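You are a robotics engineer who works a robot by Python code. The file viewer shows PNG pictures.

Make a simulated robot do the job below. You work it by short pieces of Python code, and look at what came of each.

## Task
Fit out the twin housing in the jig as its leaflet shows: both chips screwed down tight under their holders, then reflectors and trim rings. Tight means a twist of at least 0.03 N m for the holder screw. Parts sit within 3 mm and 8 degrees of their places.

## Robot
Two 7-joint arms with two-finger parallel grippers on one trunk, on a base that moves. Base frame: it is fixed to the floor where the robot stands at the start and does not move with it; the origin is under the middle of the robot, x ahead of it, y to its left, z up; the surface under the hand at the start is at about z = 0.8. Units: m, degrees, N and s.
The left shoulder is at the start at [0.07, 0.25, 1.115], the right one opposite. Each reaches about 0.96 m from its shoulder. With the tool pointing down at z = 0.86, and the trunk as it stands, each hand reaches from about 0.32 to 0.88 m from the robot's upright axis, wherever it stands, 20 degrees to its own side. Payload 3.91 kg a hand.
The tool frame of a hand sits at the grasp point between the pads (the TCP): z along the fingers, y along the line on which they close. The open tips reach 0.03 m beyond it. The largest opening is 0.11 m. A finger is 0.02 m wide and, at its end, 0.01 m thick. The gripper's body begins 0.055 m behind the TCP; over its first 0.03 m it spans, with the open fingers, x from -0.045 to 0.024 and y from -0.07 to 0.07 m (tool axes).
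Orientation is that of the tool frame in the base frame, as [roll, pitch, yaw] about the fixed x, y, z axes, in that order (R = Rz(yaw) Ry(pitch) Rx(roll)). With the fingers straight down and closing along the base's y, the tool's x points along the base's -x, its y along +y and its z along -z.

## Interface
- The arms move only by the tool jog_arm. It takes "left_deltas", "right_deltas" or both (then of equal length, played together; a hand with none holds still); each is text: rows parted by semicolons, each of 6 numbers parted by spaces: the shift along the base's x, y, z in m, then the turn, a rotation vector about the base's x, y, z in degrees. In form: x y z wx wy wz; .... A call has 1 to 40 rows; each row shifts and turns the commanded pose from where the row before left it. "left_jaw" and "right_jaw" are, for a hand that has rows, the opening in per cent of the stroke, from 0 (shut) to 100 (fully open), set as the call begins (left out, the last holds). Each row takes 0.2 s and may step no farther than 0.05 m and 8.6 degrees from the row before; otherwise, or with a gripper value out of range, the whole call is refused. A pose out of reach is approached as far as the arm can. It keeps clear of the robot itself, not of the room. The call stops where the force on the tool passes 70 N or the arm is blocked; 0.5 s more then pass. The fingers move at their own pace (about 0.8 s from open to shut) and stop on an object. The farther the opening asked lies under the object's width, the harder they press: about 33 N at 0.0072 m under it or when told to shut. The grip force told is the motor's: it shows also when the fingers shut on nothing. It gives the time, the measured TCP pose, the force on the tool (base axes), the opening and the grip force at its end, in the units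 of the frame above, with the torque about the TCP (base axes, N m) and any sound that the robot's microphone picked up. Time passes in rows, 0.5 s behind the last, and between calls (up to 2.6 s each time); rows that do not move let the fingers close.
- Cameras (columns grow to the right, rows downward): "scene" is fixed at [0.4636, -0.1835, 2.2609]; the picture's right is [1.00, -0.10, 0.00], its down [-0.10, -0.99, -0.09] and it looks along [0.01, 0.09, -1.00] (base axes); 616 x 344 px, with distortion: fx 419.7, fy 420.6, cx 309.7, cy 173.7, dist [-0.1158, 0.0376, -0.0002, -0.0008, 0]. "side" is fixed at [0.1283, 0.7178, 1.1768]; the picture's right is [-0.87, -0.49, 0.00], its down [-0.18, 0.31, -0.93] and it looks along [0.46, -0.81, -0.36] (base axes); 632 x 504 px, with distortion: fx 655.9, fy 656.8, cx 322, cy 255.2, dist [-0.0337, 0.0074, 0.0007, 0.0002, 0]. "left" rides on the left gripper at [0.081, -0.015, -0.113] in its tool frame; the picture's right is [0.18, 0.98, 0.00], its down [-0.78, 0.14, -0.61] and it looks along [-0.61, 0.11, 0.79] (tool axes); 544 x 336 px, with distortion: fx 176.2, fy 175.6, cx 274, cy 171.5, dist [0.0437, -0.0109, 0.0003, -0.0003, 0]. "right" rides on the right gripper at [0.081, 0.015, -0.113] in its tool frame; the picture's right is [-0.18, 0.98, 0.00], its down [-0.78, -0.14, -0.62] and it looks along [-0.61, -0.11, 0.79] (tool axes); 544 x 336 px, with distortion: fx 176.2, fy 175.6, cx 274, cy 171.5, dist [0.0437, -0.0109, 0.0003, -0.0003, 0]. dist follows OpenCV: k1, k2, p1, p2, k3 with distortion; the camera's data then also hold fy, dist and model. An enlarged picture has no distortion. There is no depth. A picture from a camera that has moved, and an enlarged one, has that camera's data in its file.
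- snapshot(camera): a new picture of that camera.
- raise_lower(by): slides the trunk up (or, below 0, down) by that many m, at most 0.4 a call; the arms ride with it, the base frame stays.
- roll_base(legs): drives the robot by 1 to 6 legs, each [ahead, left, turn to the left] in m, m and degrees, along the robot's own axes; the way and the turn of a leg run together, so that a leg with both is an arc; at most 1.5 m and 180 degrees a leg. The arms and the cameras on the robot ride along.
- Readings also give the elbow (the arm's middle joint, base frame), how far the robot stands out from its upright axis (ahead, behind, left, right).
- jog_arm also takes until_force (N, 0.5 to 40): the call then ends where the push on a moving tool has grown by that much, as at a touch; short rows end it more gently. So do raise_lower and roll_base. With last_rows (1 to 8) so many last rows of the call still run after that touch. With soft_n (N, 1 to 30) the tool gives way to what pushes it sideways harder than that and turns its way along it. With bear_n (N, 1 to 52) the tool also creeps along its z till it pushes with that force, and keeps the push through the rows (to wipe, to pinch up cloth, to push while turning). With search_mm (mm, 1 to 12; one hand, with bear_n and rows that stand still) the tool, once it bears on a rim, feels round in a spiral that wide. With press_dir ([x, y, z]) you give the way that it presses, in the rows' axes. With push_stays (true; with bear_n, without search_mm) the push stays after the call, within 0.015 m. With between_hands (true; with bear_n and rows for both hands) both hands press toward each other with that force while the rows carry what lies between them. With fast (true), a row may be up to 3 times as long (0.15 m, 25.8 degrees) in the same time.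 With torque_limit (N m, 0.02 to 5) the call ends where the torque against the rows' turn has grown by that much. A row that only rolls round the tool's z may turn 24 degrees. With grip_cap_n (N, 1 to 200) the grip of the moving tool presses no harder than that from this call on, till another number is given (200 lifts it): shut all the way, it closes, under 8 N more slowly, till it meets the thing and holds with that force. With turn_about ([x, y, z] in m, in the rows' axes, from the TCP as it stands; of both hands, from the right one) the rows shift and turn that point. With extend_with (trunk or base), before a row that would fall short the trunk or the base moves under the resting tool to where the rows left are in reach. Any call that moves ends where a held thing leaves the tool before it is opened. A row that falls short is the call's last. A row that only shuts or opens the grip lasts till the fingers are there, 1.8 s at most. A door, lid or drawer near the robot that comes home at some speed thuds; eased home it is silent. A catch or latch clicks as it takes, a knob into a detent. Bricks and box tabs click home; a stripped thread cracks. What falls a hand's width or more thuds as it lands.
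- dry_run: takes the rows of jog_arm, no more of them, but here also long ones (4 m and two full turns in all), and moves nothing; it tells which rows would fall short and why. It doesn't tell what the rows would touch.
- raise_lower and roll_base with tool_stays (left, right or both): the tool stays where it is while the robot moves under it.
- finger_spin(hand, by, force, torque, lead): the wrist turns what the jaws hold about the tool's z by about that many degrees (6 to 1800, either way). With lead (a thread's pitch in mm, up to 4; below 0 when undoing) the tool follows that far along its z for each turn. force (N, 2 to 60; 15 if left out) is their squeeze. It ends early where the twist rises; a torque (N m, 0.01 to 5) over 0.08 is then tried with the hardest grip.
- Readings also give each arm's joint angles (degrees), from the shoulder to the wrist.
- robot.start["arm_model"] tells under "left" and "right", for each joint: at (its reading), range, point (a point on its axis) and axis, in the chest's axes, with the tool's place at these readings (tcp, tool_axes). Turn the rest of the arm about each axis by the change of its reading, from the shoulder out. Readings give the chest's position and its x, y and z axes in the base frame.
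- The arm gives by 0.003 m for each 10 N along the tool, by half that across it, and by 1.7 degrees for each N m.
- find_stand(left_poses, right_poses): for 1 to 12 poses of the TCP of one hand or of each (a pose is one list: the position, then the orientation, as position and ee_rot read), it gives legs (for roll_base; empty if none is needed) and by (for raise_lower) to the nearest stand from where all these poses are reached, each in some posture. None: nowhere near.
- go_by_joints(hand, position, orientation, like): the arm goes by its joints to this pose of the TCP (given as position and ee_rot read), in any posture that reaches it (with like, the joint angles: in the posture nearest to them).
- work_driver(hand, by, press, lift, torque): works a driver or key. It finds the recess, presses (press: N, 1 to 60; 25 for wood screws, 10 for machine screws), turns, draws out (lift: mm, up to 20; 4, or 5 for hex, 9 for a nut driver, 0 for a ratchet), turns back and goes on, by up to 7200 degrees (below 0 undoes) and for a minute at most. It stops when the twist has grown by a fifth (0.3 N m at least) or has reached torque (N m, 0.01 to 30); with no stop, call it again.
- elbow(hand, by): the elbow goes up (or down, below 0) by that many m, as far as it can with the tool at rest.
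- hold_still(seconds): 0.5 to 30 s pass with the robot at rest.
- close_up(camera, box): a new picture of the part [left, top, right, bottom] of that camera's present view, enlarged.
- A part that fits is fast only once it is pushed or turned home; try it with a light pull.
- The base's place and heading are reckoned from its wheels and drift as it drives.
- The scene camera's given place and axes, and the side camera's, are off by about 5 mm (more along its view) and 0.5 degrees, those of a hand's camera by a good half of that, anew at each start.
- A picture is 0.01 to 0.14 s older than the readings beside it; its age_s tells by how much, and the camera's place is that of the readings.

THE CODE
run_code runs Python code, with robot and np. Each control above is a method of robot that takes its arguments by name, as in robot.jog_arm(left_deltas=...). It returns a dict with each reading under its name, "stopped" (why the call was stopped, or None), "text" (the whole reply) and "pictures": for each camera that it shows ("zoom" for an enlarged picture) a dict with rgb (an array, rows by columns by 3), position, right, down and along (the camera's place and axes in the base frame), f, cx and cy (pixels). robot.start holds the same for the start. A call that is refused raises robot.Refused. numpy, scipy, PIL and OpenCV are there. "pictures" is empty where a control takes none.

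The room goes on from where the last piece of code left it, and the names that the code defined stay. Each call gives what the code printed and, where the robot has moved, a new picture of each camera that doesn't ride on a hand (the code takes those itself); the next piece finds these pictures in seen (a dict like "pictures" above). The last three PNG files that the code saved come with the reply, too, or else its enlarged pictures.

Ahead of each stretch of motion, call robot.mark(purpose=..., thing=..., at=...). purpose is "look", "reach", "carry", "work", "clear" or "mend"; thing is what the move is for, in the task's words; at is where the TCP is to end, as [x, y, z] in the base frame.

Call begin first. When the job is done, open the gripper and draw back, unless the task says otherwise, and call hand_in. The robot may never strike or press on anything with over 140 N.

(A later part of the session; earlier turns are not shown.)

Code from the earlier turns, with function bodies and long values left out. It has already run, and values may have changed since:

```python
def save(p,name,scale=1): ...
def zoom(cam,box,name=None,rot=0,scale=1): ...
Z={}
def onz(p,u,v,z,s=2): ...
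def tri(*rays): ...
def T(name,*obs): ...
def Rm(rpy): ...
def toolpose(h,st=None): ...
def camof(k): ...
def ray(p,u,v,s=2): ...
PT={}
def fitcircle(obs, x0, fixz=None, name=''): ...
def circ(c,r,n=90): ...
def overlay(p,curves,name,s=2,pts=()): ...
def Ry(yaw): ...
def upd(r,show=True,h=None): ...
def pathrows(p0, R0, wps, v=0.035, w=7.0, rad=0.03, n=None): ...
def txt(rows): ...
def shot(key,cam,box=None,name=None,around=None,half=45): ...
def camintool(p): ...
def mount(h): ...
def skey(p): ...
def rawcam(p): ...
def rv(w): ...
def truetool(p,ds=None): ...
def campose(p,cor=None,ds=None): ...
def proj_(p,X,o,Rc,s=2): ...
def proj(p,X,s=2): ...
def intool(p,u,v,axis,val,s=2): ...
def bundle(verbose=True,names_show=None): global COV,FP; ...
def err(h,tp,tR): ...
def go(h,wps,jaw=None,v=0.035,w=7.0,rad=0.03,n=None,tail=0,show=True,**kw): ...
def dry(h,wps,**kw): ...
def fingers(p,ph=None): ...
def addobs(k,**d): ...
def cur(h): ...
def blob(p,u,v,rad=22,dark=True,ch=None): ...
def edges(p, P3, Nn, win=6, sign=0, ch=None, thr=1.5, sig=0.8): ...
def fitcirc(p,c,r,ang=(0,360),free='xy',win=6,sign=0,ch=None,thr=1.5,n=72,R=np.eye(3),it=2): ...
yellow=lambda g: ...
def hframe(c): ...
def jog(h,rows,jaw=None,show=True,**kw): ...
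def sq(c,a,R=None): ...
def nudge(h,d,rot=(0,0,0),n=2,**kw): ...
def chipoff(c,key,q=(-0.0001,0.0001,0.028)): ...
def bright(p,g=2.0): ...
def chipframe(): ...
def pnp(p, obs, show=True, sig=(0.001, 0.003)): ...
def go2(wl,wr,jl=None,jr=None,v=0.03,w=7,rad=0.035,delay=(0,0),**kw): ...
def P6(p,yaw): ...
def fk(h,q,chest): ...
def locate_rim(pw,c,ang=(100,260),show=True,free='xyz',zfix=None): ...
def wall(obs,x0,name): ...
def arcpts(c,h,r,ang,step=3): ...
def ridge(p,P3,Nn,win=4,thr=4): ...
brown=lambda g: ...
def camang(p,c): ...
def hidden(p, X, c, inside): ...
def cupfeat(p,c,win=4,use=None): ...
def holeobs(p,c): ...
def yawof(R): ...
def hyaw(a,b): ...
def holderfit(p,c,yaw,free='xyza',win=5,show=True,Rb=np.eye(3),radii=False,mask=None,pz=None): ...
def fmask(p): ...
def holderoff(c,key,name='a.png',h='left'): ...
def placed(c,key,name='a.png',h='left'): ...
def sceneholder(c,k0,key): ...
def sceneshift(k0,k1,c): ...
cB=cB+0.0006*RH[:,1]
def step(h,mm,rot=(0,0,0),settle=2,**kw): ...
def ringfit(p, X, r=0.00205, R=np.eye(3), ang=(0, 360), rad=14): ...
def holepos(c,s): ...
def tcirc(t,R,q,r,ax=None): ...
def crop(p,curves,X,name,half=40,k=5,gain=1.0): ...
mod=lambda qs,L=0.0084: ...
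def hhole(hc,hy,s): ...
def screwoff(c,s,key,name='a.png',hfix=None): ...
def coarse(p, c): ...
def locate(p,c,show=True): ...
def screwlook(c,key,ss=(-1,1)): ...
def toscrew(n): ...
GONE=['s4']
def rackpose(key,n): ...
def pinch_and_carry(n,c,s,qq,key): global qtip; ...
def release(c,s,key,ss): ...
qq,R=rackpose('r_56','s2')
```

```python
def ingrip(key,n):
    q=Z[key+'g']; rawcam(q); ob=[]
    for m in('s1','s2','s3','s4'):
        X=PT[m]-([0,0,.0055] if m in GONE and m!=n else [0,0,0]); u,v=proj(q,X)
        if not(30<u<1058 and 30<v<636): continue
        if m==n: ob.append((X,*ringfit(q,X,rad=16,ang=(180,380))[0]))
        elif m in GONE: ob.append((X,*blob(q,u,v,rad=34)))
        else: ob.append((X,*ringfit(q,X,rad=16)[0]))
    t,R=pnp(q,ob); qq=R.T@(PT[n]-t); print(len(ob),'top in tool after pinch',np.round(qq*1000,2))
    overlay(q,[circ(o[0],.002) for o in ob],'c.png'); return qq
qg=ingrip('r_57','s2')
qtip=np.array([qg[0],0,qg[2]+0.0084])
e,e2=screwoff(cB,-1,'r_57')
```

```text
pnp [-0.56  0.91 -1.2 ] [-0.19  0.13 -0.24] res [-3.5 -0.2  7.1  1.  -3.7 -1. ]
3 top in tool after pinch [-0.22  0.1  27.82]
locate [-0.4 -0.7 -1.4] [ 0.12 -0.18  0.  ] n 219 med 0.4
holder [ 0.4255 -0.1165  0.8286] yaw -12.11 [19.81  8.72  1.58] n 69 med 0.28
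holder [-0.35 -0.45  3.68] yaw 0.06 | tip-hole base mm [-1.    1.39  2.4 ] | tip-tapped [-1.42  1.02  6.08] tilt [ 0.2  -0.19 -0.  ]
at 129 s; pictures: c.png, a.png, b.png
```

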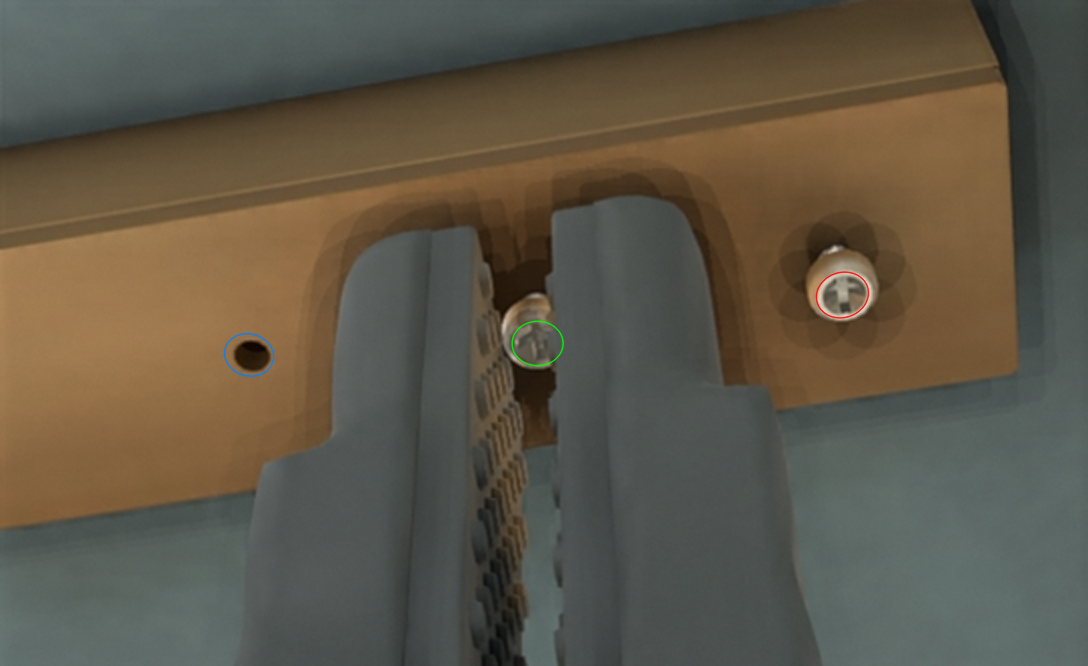

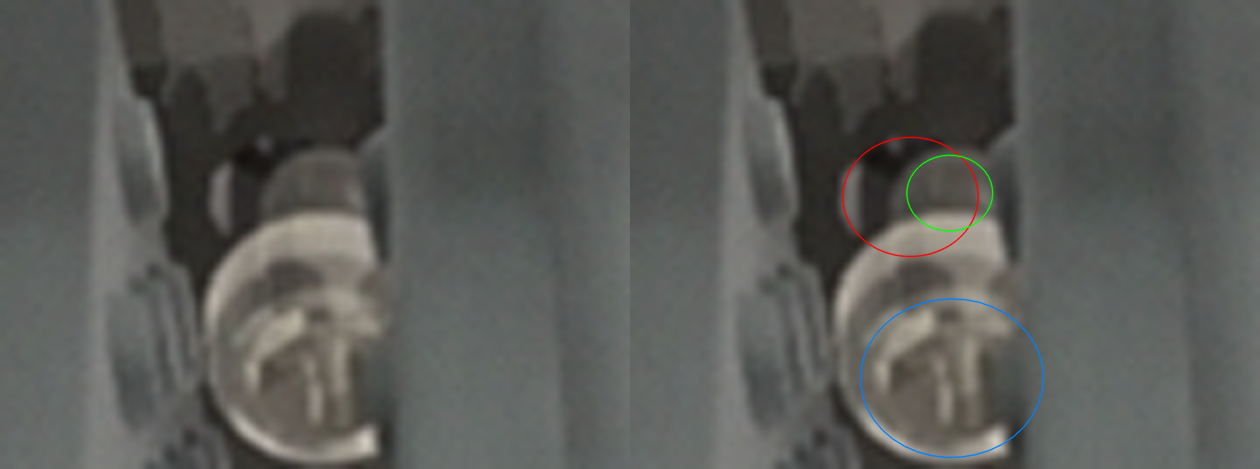

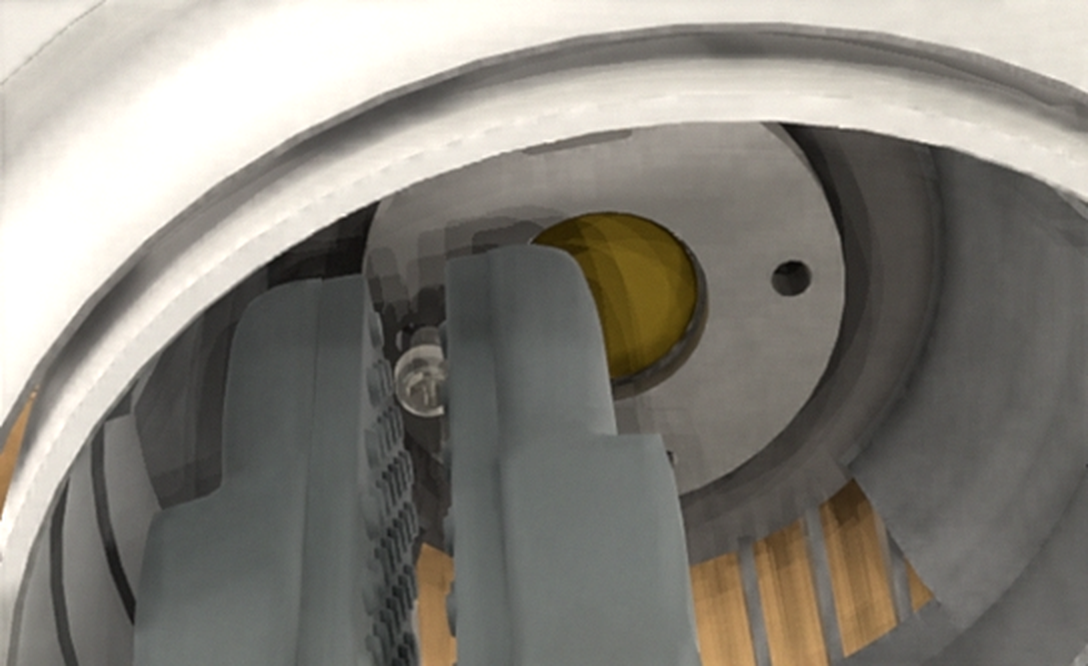

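```python
qtip=qtip+[0.00012,0,0]
step('right',(1.2,-1.1,-0.8),settle=2)
e,e2=screwoff(cB,-1,'r_58')
```

```text
right [0.4227, -0.1315, 0.8683] [179.8, -0.1, 167.9] F [0.4, 0.2, -0.3] M [-0.02, -0.04, -0.01] w 0.005 g 14.2
t 129.3 stopped: None
  >> ["right joints allow a turn about the tool's z of: [280.0, -90.0]"]
locate [-1.8  0.3 -1.1] [ 0.1 -0.2  0. ] n 220 med 0.43
holder [ 0.4255 -0.1165  0.8285] yaw -12.03 [19.81  8.72  1.58] n 79 med 0.26
holder [-0.3 -0.5  3.6] yaw 0.14 | tip-hole base mm [0.49 0.16 1.49] | tip-tapped [ 0.13 -0.27  5.09] tilt [ 0.13 -0.24 -0.  ]
at 129 s; pictures: scene, side, a.png, b.png
```

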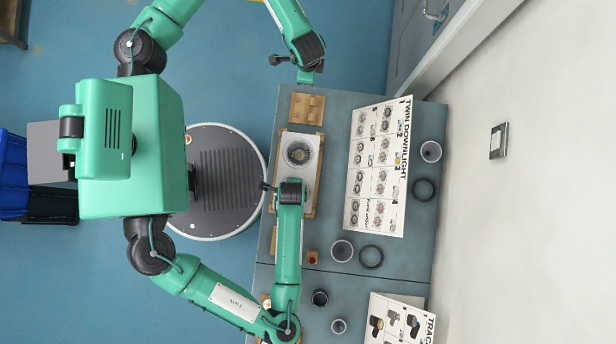

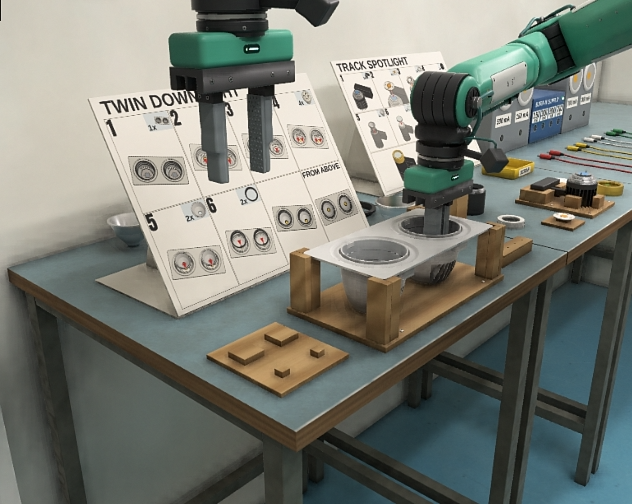

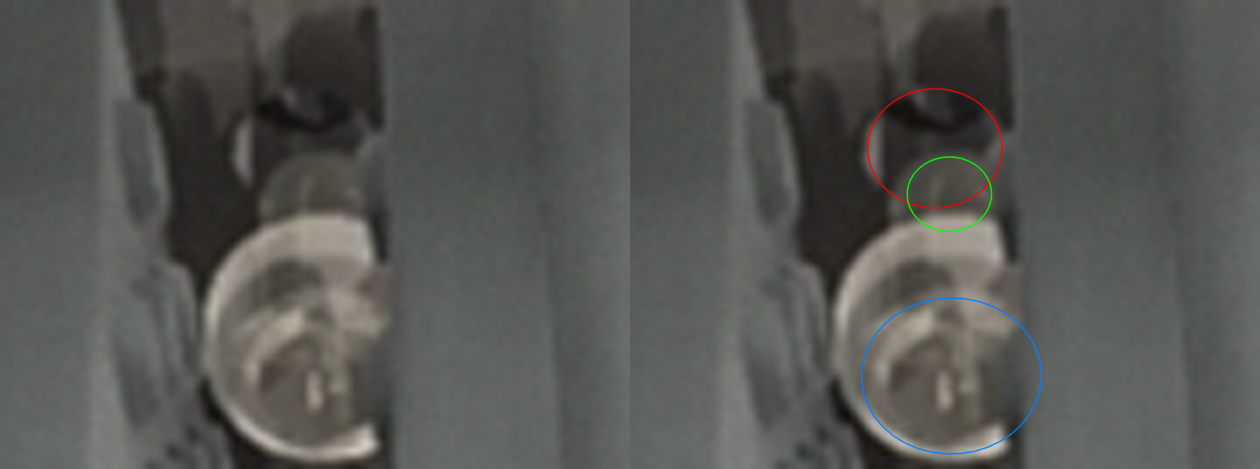

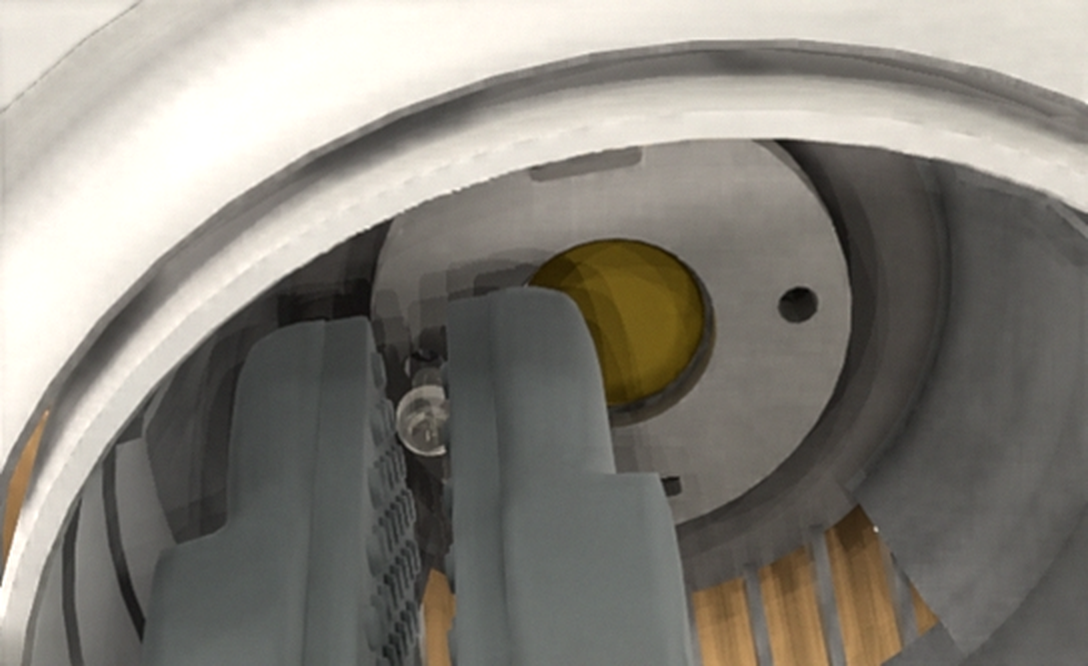

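```python
rows=[[0,0,-0.0006,0,0,0]]*12
jog('right',rows,until_force=3)
e,e2=screwoff(cB,-1,'r_59')
```

```text
right [0.4236, -0.1312, 0.8633] [179.9, 0.0, 167.8] F [-0.3, -0.3, -1.3] M [-0.05, -0.04, 0.02] w 0.005 g 14.3
t 132.0 stopped: stopped in row 11 (right hand): the force on the tool changed by as much as was asked; the commanded pose now lies on the row's line, as far along as the tool got
  >> ["right joints allow a turn about the tool's z of: [280.0, -90.0]", "stopped in row 11 (right hand): the force on the tool changed by as much as was asked; the commanded pose now lies on the row's line, as far along as the tool got"]
locate [-0.6 -0.1 -0.7] [ 0.1  -0.11  0.  ] n 208 med 0.46
holder [ 0.4258 -0.116   0.8285] yaw -12.41 [19.81  8.72  1.58] n 66 med 0.24
holder [-0.1   0.02  3.58] yaw -0.24 | tip-hole base mm [-0.13  0.08 -3.25] | tip-tapped [-0.28  0.14  0.34] tilt [ 0.1  -0.15 -0.  ]
at 132 s; pictures: scene, side, a.png, b.png
```

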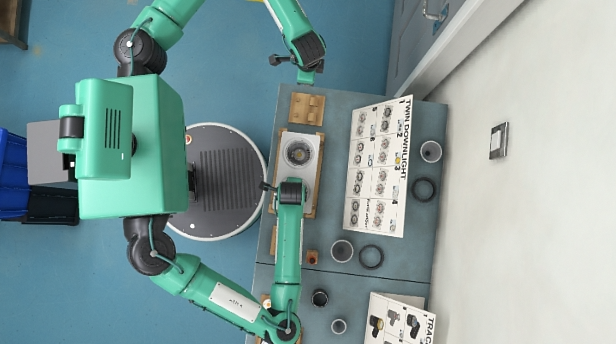

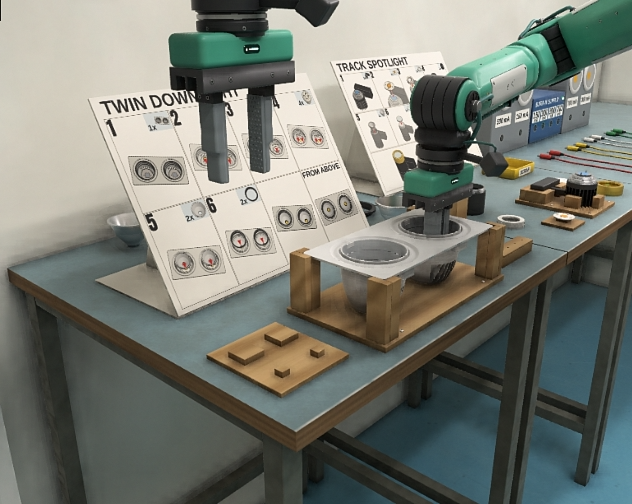

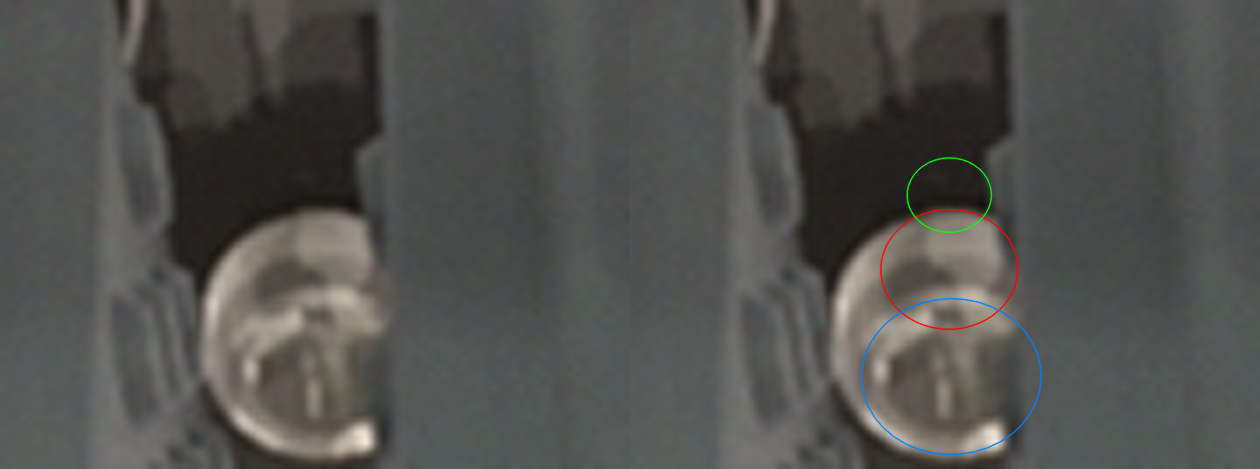

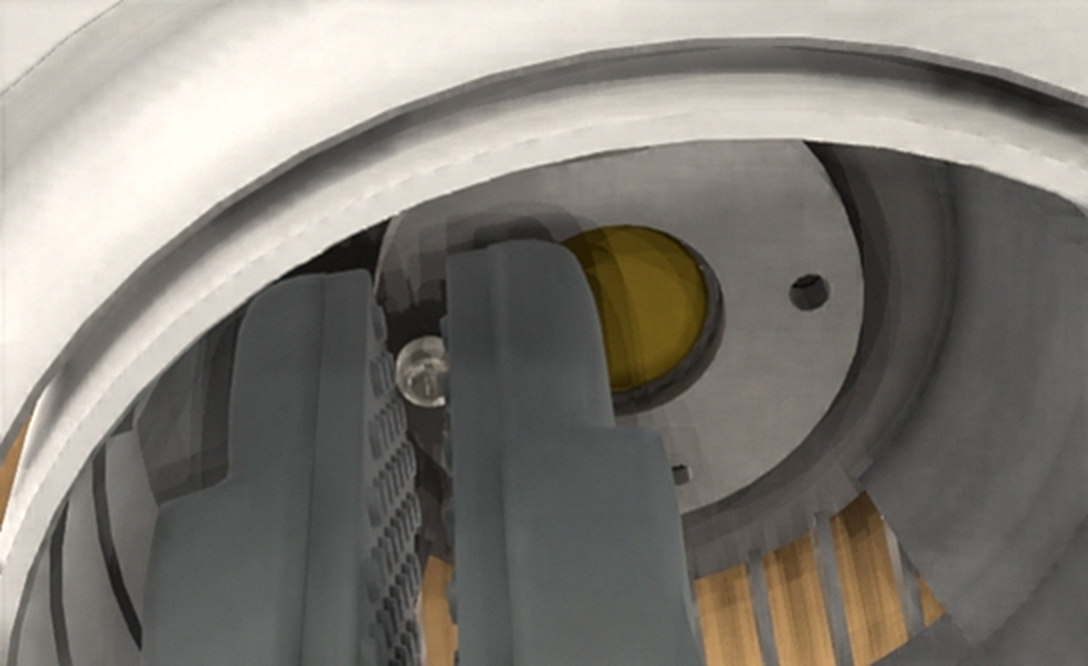

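```python
hcB,hyB=release(cB,-1,'r_60',(-1,))
```

```text
right [0.4242, -0.1315, 0.8977] [179.9, -0.1, 167.9] F [0.4, 0.6, -1.7] M [0.03, 0.02, 0.02] w 0.0086 g 0.0
t 134.0 stopped: None
  >> ["right joints allow a turn about the tool's z of: [270.0, -90.0]"]
locate [-1.1 -0.4 -0.7] [ 0.05 -0.26  0.  ] n 275 med 0.39
holder [ 0.426  -0.1161  0.8283] yaw -12.23 [19.81  8.72  1.58] n 131 med 0.28
holder [0.02 0.01 3.43] yaw -0.06
screw -1 top offset (if 8.1 high) [-0.02  0.12  0.  ] 74
at 134 s; pictures: scene, side, a.png
```

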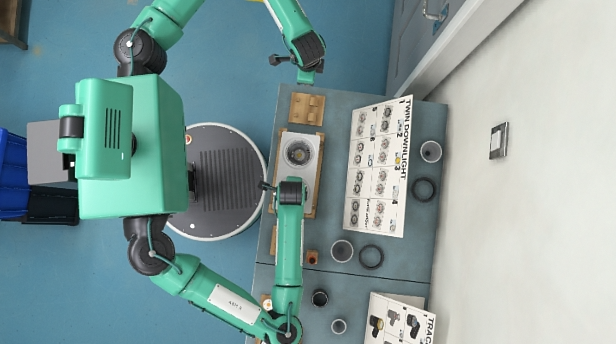

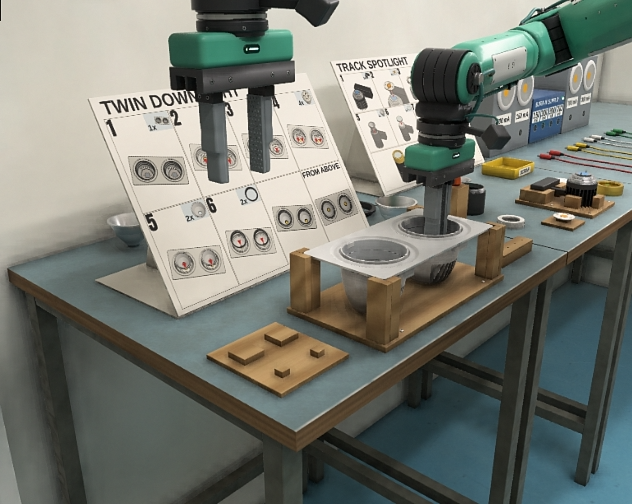

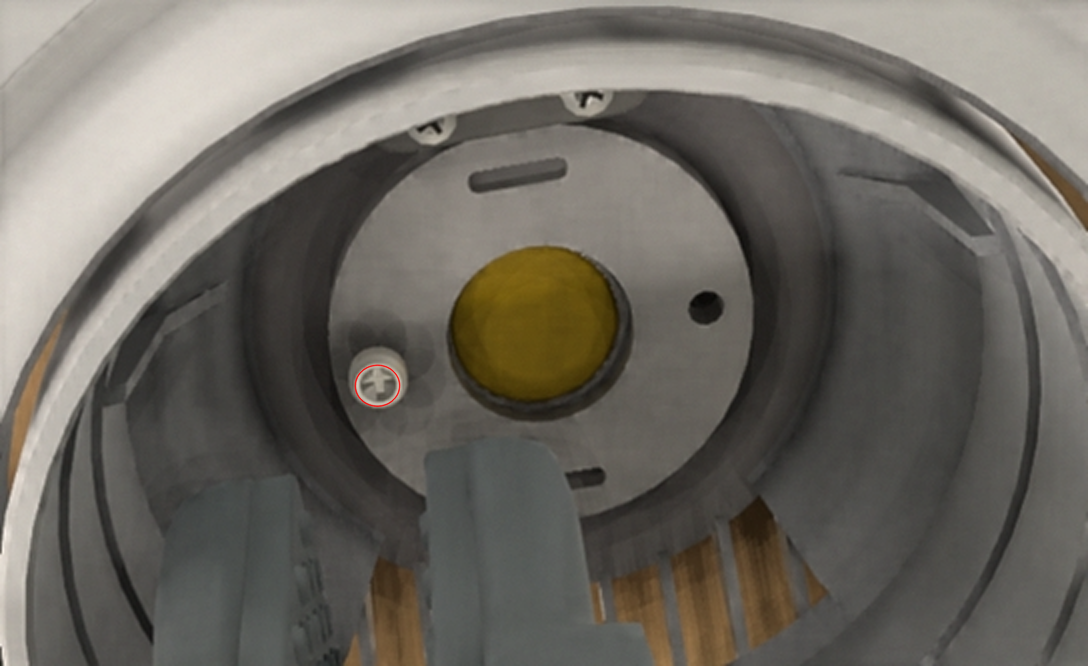

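```python
toscrew('s1')
qq,R=rackpose('r_61','s1')
if abs(qq[1])<0.003 and abs(qq[0])<0.005 and 0.029<qq[2]<0.038:
    d=R@(qq*[.7,.6,1]-[0,0,0.0272])*1000; print(d)
    step('right',d)
    qq,R=rackpose('r_62','s1')
```

```text
every row is in reach
right [0.3546, -0.2387, 0.8584] [179.9, -0.2, 167.8] F [0.4, 0.3, 0.6] M [-0.03, 0.01, -0.02] w 0.0138 g 0.0
t 136.5 stopped: None
  >> ["right joints allow a turn about the tool's z of: [290.0, -100.0]"]
true [ 0.3541 -0.2387  0.8578] err mm [0.6  0.09 0.59] deg [-0.08  0.39 -0.15]
pnp [ 1.32 -0.1  -0.3 ] [ 0.06 -0.03 -0.04] res [-0.2  0.3  0.3 -0.3]
2 screw top in tool [ 0.64  0.14 33.69]
[-0.434   0.1742 -6.4905]
right [0.3523, -0.2392, 0.8525] [179.9, -0.2, 167.9] F [0.9, 0.1, 0.0] M [-0.03, 0.0, 0.01] w 0.0138 g 0.1
t 137.5 stopped: None
  >> ["right joints allow a turn about the tool's z of: [300.0, -100.0]"]
pnp [-0.74 -0.25 -0.9 ] [ 0.05  0.   -0.06] res [-0.3  0.2  0.2 -0.   0.  -0.2]
3 screw top in tool [-0.51 -0.01 27.1 ]
at 138 s; pictures: scene, side, a.png
```

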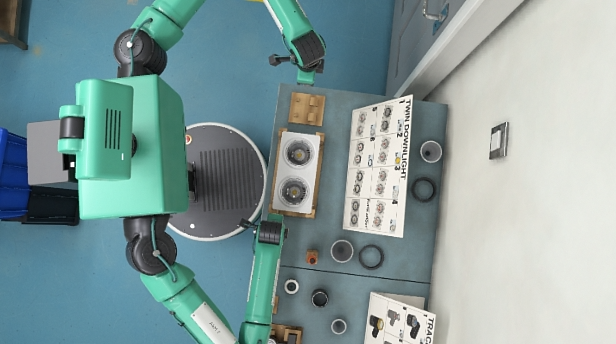

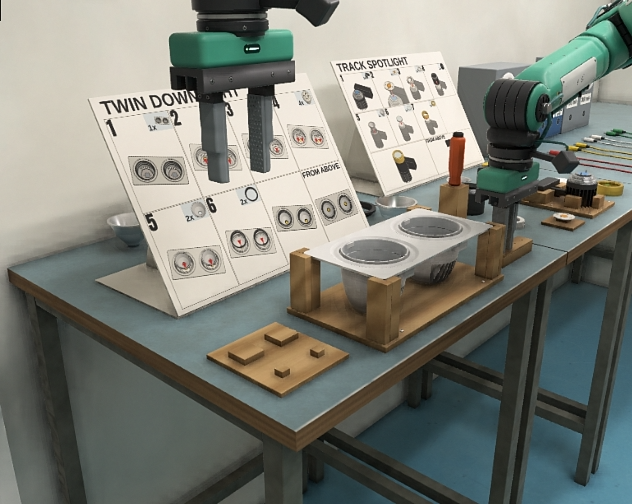

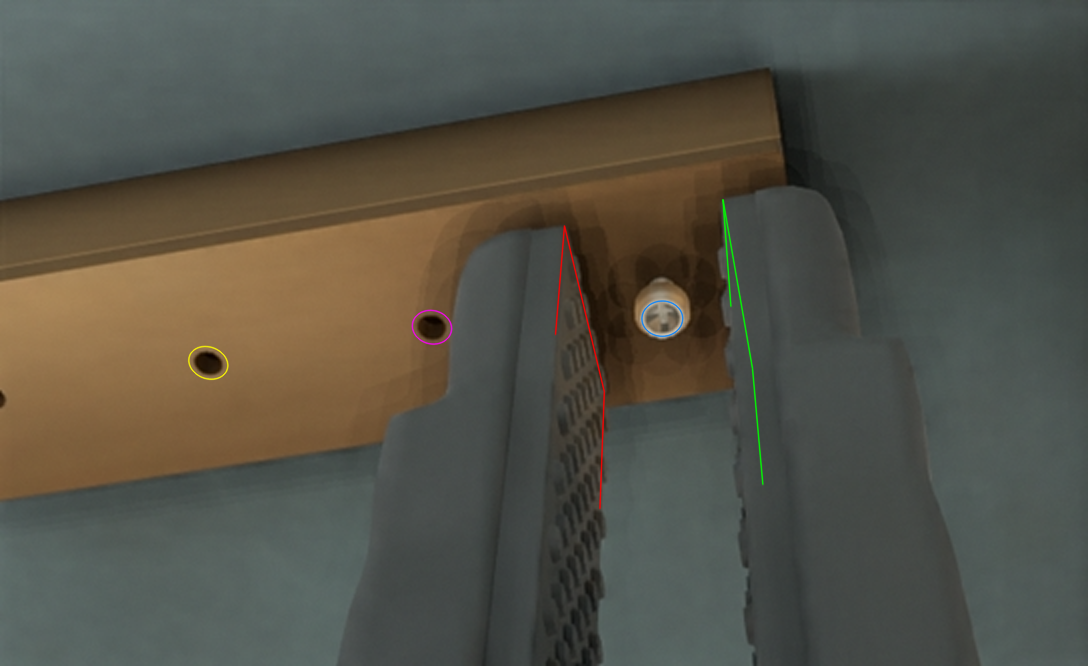

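```python
e,e2=pinch_and_carry('s1',cB,1,qq+[0.0002,0,0],'r_63')
```

```text
right [0.3525, -0.2393, 0.8528] [-180.0, -0.3, 167.9] F [-0.7, -0.4, 0.3] M [-0.01, 0.01, 0.0] w 0.005 g 14.1
t 139.0 stopped: None
  >> ["right joints allow a turn about the tool's z of: [300.0, -100.0]"]
every row is in reach
right [0.4285, -0.0998, 0.8686] [-179.9, -0.3, 167.9] F [0.5, 0.2, 0.5] M [-0.03, 0.0, 0.01] w 0.0051 g 14.0
t 142.9 stopped: None
  >> ["right joints allow a turn about the tool's z of: [280.0, -90.0]"]
locate [-1.4  0.8 -1.1] [ 0.11 -0.12 -0.  ] n 218 med 0.48
holder [ 0.4259 -0.1162  0.8284] yaw -14.78 [19.81  8.72  1.58] n 48 med 0.31
holder [-0.07 -0.08  3.51] yaw -2.62 | tip-hole base mm [-1.22  1.21  2.92] | tip-tapped [-0.62  0.98  6.43] tilt [0.08 0.21 0.  ]
at 143 s; pictures: scene, side, a.png, b.png
```

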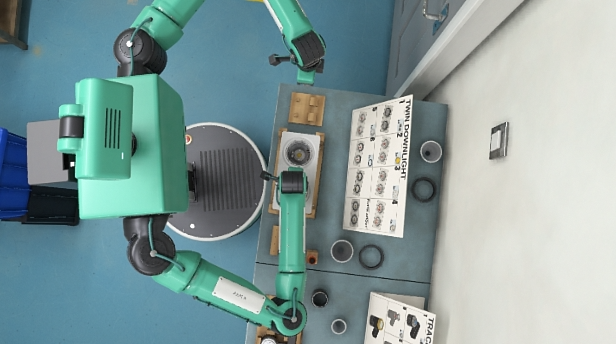

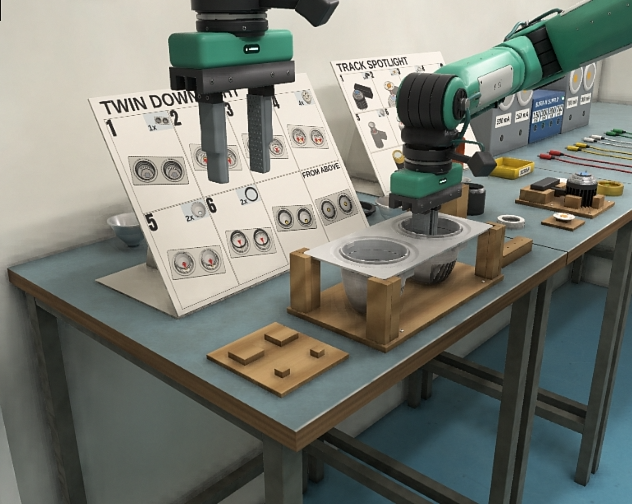

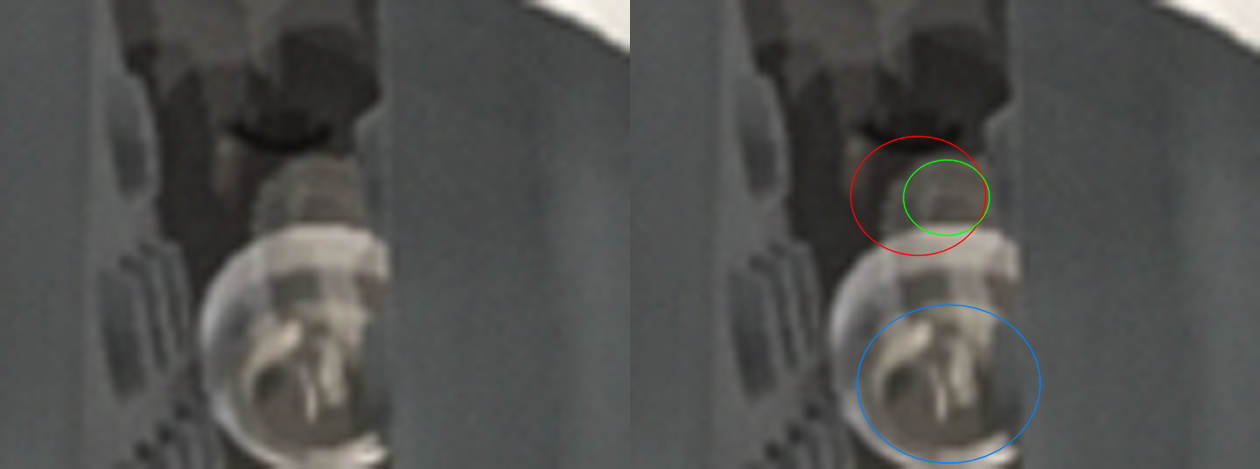

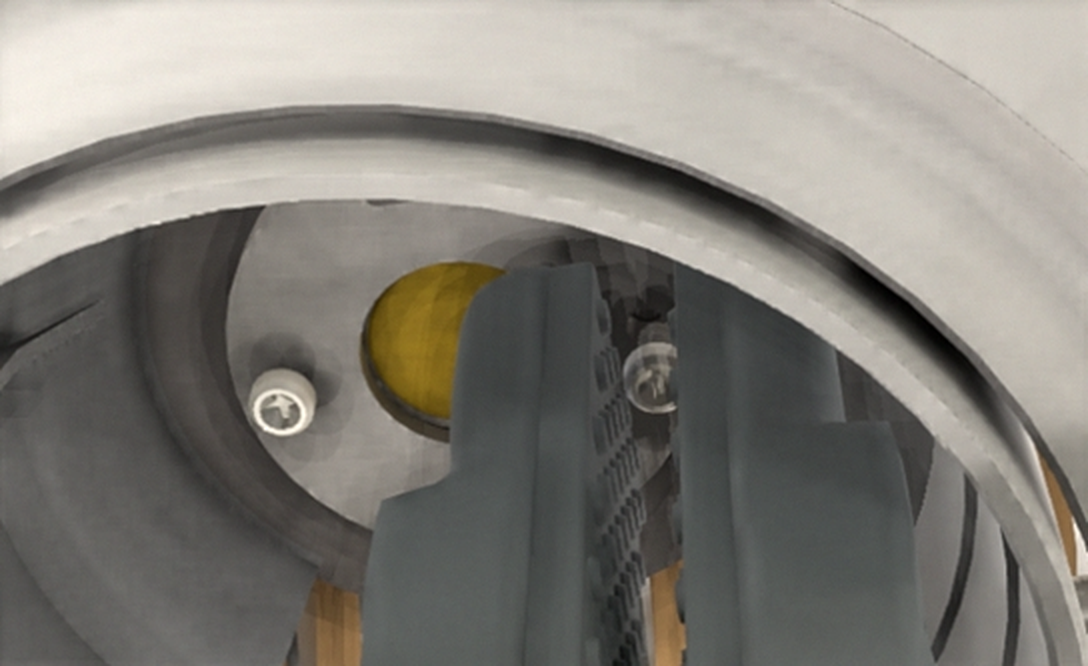

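```python
rows=[[0.00035,-0.0005,-0.0005,0,0,0],[0.0002,-0.0003,-0.0007,0,0,0]]+[[0,0,-0.0006,0,0,0]]*12
jog('right',rows,until_force=3)
e,e2=screwoff(cB,1,'r_64')
```

```text
right [0.4292, -0.1008, 0.8633] [-180.0, -0.3, 167.9] F [-0.3, -0.3, 1.1] M [-0.01, 0.02, -0.04] w 0.0051 g 13.8
t 145.8 stopped: stopped in row 12 (right hand): the force on the tool changed by as much as was asked; the commanded pose now lies on the row's line, as far along as the tool got
  >> ["right joints allow a turn about the tool's z of: [280.0, -90.0]", "stopped in row 12 (right hand): the force on the tool changed by as much as was asked; the commanded pose now lies on the row's line, as far along as the tool got"]
locate [-1.5  0.1 -0.9] [ 0.12 -0.05 -0.  ] n 207 med 0.53
holder [ 0.426  -0.1158  0.8284] yaw -15.19 [19.81  8.72  1.58] n 45 med 0.34
holder [-0.01  0.3   3.54] yaw -3.02 | tip-hole base mm [-1.19  0.04 -3.23] | tip-tapped [-0.34  0.14  0.31] tilt [0.15 0.17 0.  ]
at 146 s; pictures: scene, side, a.png, b.png
```

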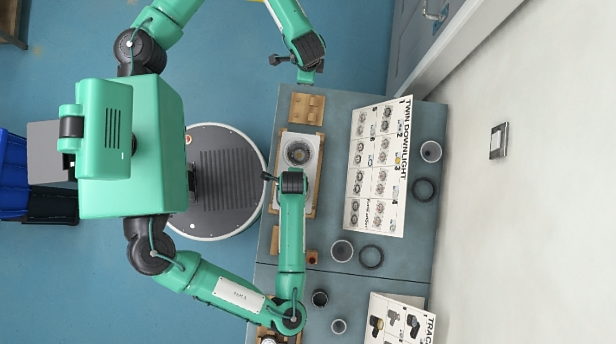

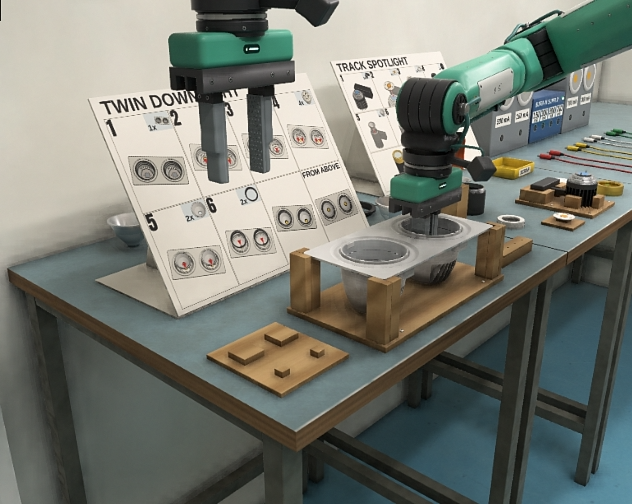

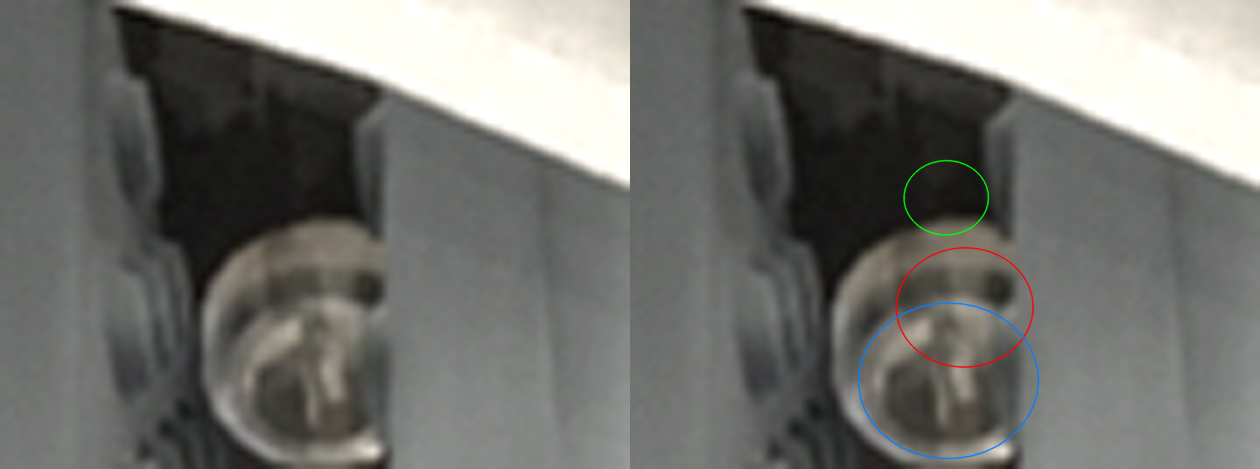

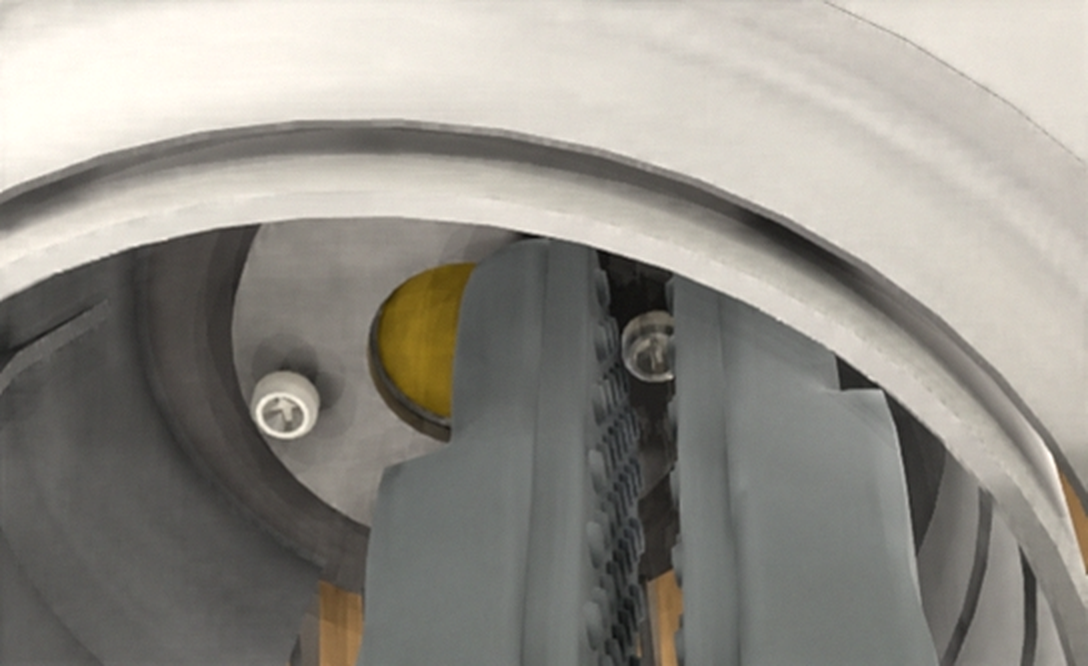

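```python
hcB,hyB=release(cB,1,'r_65',(-1,1))
```

```text
right [0.4297, -0.1017, 0.8975] [-179.7, -0.3, 167.9] F [0.1, 0.3, -1.1] M [0.01, 0.01, 0.02] w 0.0081 g 0.1
t 148.6 stopped: None
  >> ["right joints allow a turn about the tool's z of: [270.0, -90.0]"]
locate [-0.7  0.6 -0.6] [ 0.15 -0.19 -0.  ] n 269 med 0.46
holder [ 0.426  -0.1157  0.8282] yaw -12.17 [19.81  8.72  1.58] n 73 med 0.24
holder [0.03 0.37 3.34] yaw 0.00
screw -1 top offset (if 8.1 high) [-0.09  0.18  0.  ] 71
screw 1 top offset (if 8.1 high) [0.01 0.04 0.  ] 77
at 149 s; pictures: scene, side, a.png
```

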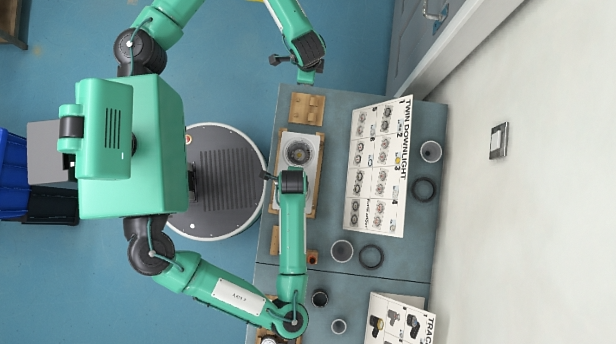

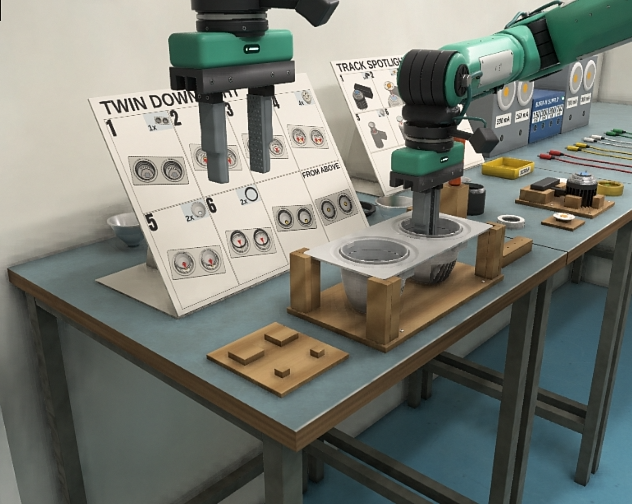

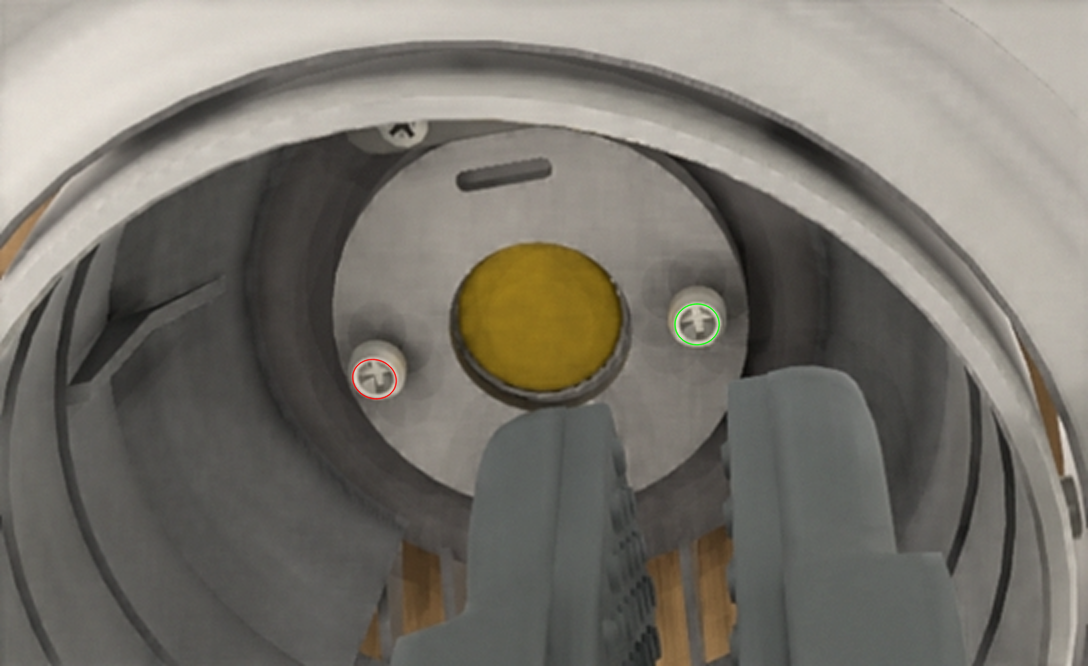

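```python
D0=np.array([0.467,-0.336,0.968])
p=shot('sc_d','scene',around=D0-[0,0,0.04],half=40,name='a.png')
p=shot('sd_d','side',around=D0-[0,0,0.06],half=80,name='b.png')
p=shot('r_d','right',name='c.png')
print([k for k in Z.keys()])
for k in ['sc_d','sd_d','r_d']: print(k,proj(Z[k],D0))
```

```text
['scene_tray', 'scene_hous', 'scene_hous2', 'r_h1', 'r_scr', 'r_drv', 's_drv', 's_hous', 's_chip', 's_tray', 'scene_far', 'scene_near', 'l_tray', 'l_fing', 'l_icon', 'scene_rack', 'r_tray', 'r_h2', 'l_h', 'r_f1', 'r_f2', 'l_f2', 's_scr', 'l_1', 'l_1z', 'l_1y', 'r_1', 's_1', 'cur_left', 'l_2', 's_2', 'l_3', 's_3', 'l_4', 'l_4w', 'r_4', 'l_5', 'l_5w', 'l_5x', 'l_6w', 'l_7w', 'l_7', 'l_8', 'l_8w', 'l_9', 's_9', 'l_9w', 'l_10w', 'l_10', 'l_11', 'cur_right', 'l_12', 'l_12w', 'r_12', 'l_13w', 'l_13', 'l_13v', 'l_14w', 'l_14', 'l_15w', 'l_15', 'l_16w', 'l_16', 'l_17w', 'l_17', 'l_18', 'l_18w', 's_h', 'l_18z', 'l_19', 's_19', 'l_20', 's_20', 'l_21', 's_21', 'l_22w', 'l_22', 'l_23w', 'l_23', 'l_24w', 'l_24', 'l_25w', 'l_25', 'l_26', 'scene_A1', 'scene_A2', 'l_27', 'l_28', 'l_29w', 'l_29', 'l_30w', 'l_30', 'l_31w', 'l_31', 'l_32w', 'l_32', 'l_33w', 'l_33', 'l_34w', 'l_34', 'l_35w', 'l_35', 'r_36', 's_36', 'r_37', 's_37', 'scene_B2', 'scene_B1', 'r_38', 's_38', 'r_39', 'r_40', 's_40', 'r_40w', 'r_41w', 'r_41', 'r_42w', 'r_42', 'r_43w', 'r_43', 'r_44w', 'r_44', 'r_45w', 'r_45', 'r_46w', 'r_46', 'r_47', 'r_48', 'r_49g', 'r_49w', 'r_49', 'r_50w', 'r_50', 'r_51w', 'r_51', 'r_52w', 'r_52', 'r_53w', 'r_53', 'r_54', 'r_55', 'r_56', 'scene_B3', 'r_57g', 'r_57w', 'r_57', 'r_58w', 'r_58', 'r_59w', 'r_59', 'r_60w', 'r_60', 'r_61', 'r_62', 'r_63g', 'r_63w', 'r_63', 'r_64w', 'r_64', 'r_65w', 'r_65', 'sc_d', 'sd_d', 'r_d']
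sc_d [609.4313 362.548 ]
sd_d [647.7202 225.707 ]
r_d [102.2459 653.2826]
at 149 s; pictures: a.png, b.png, c.png
```

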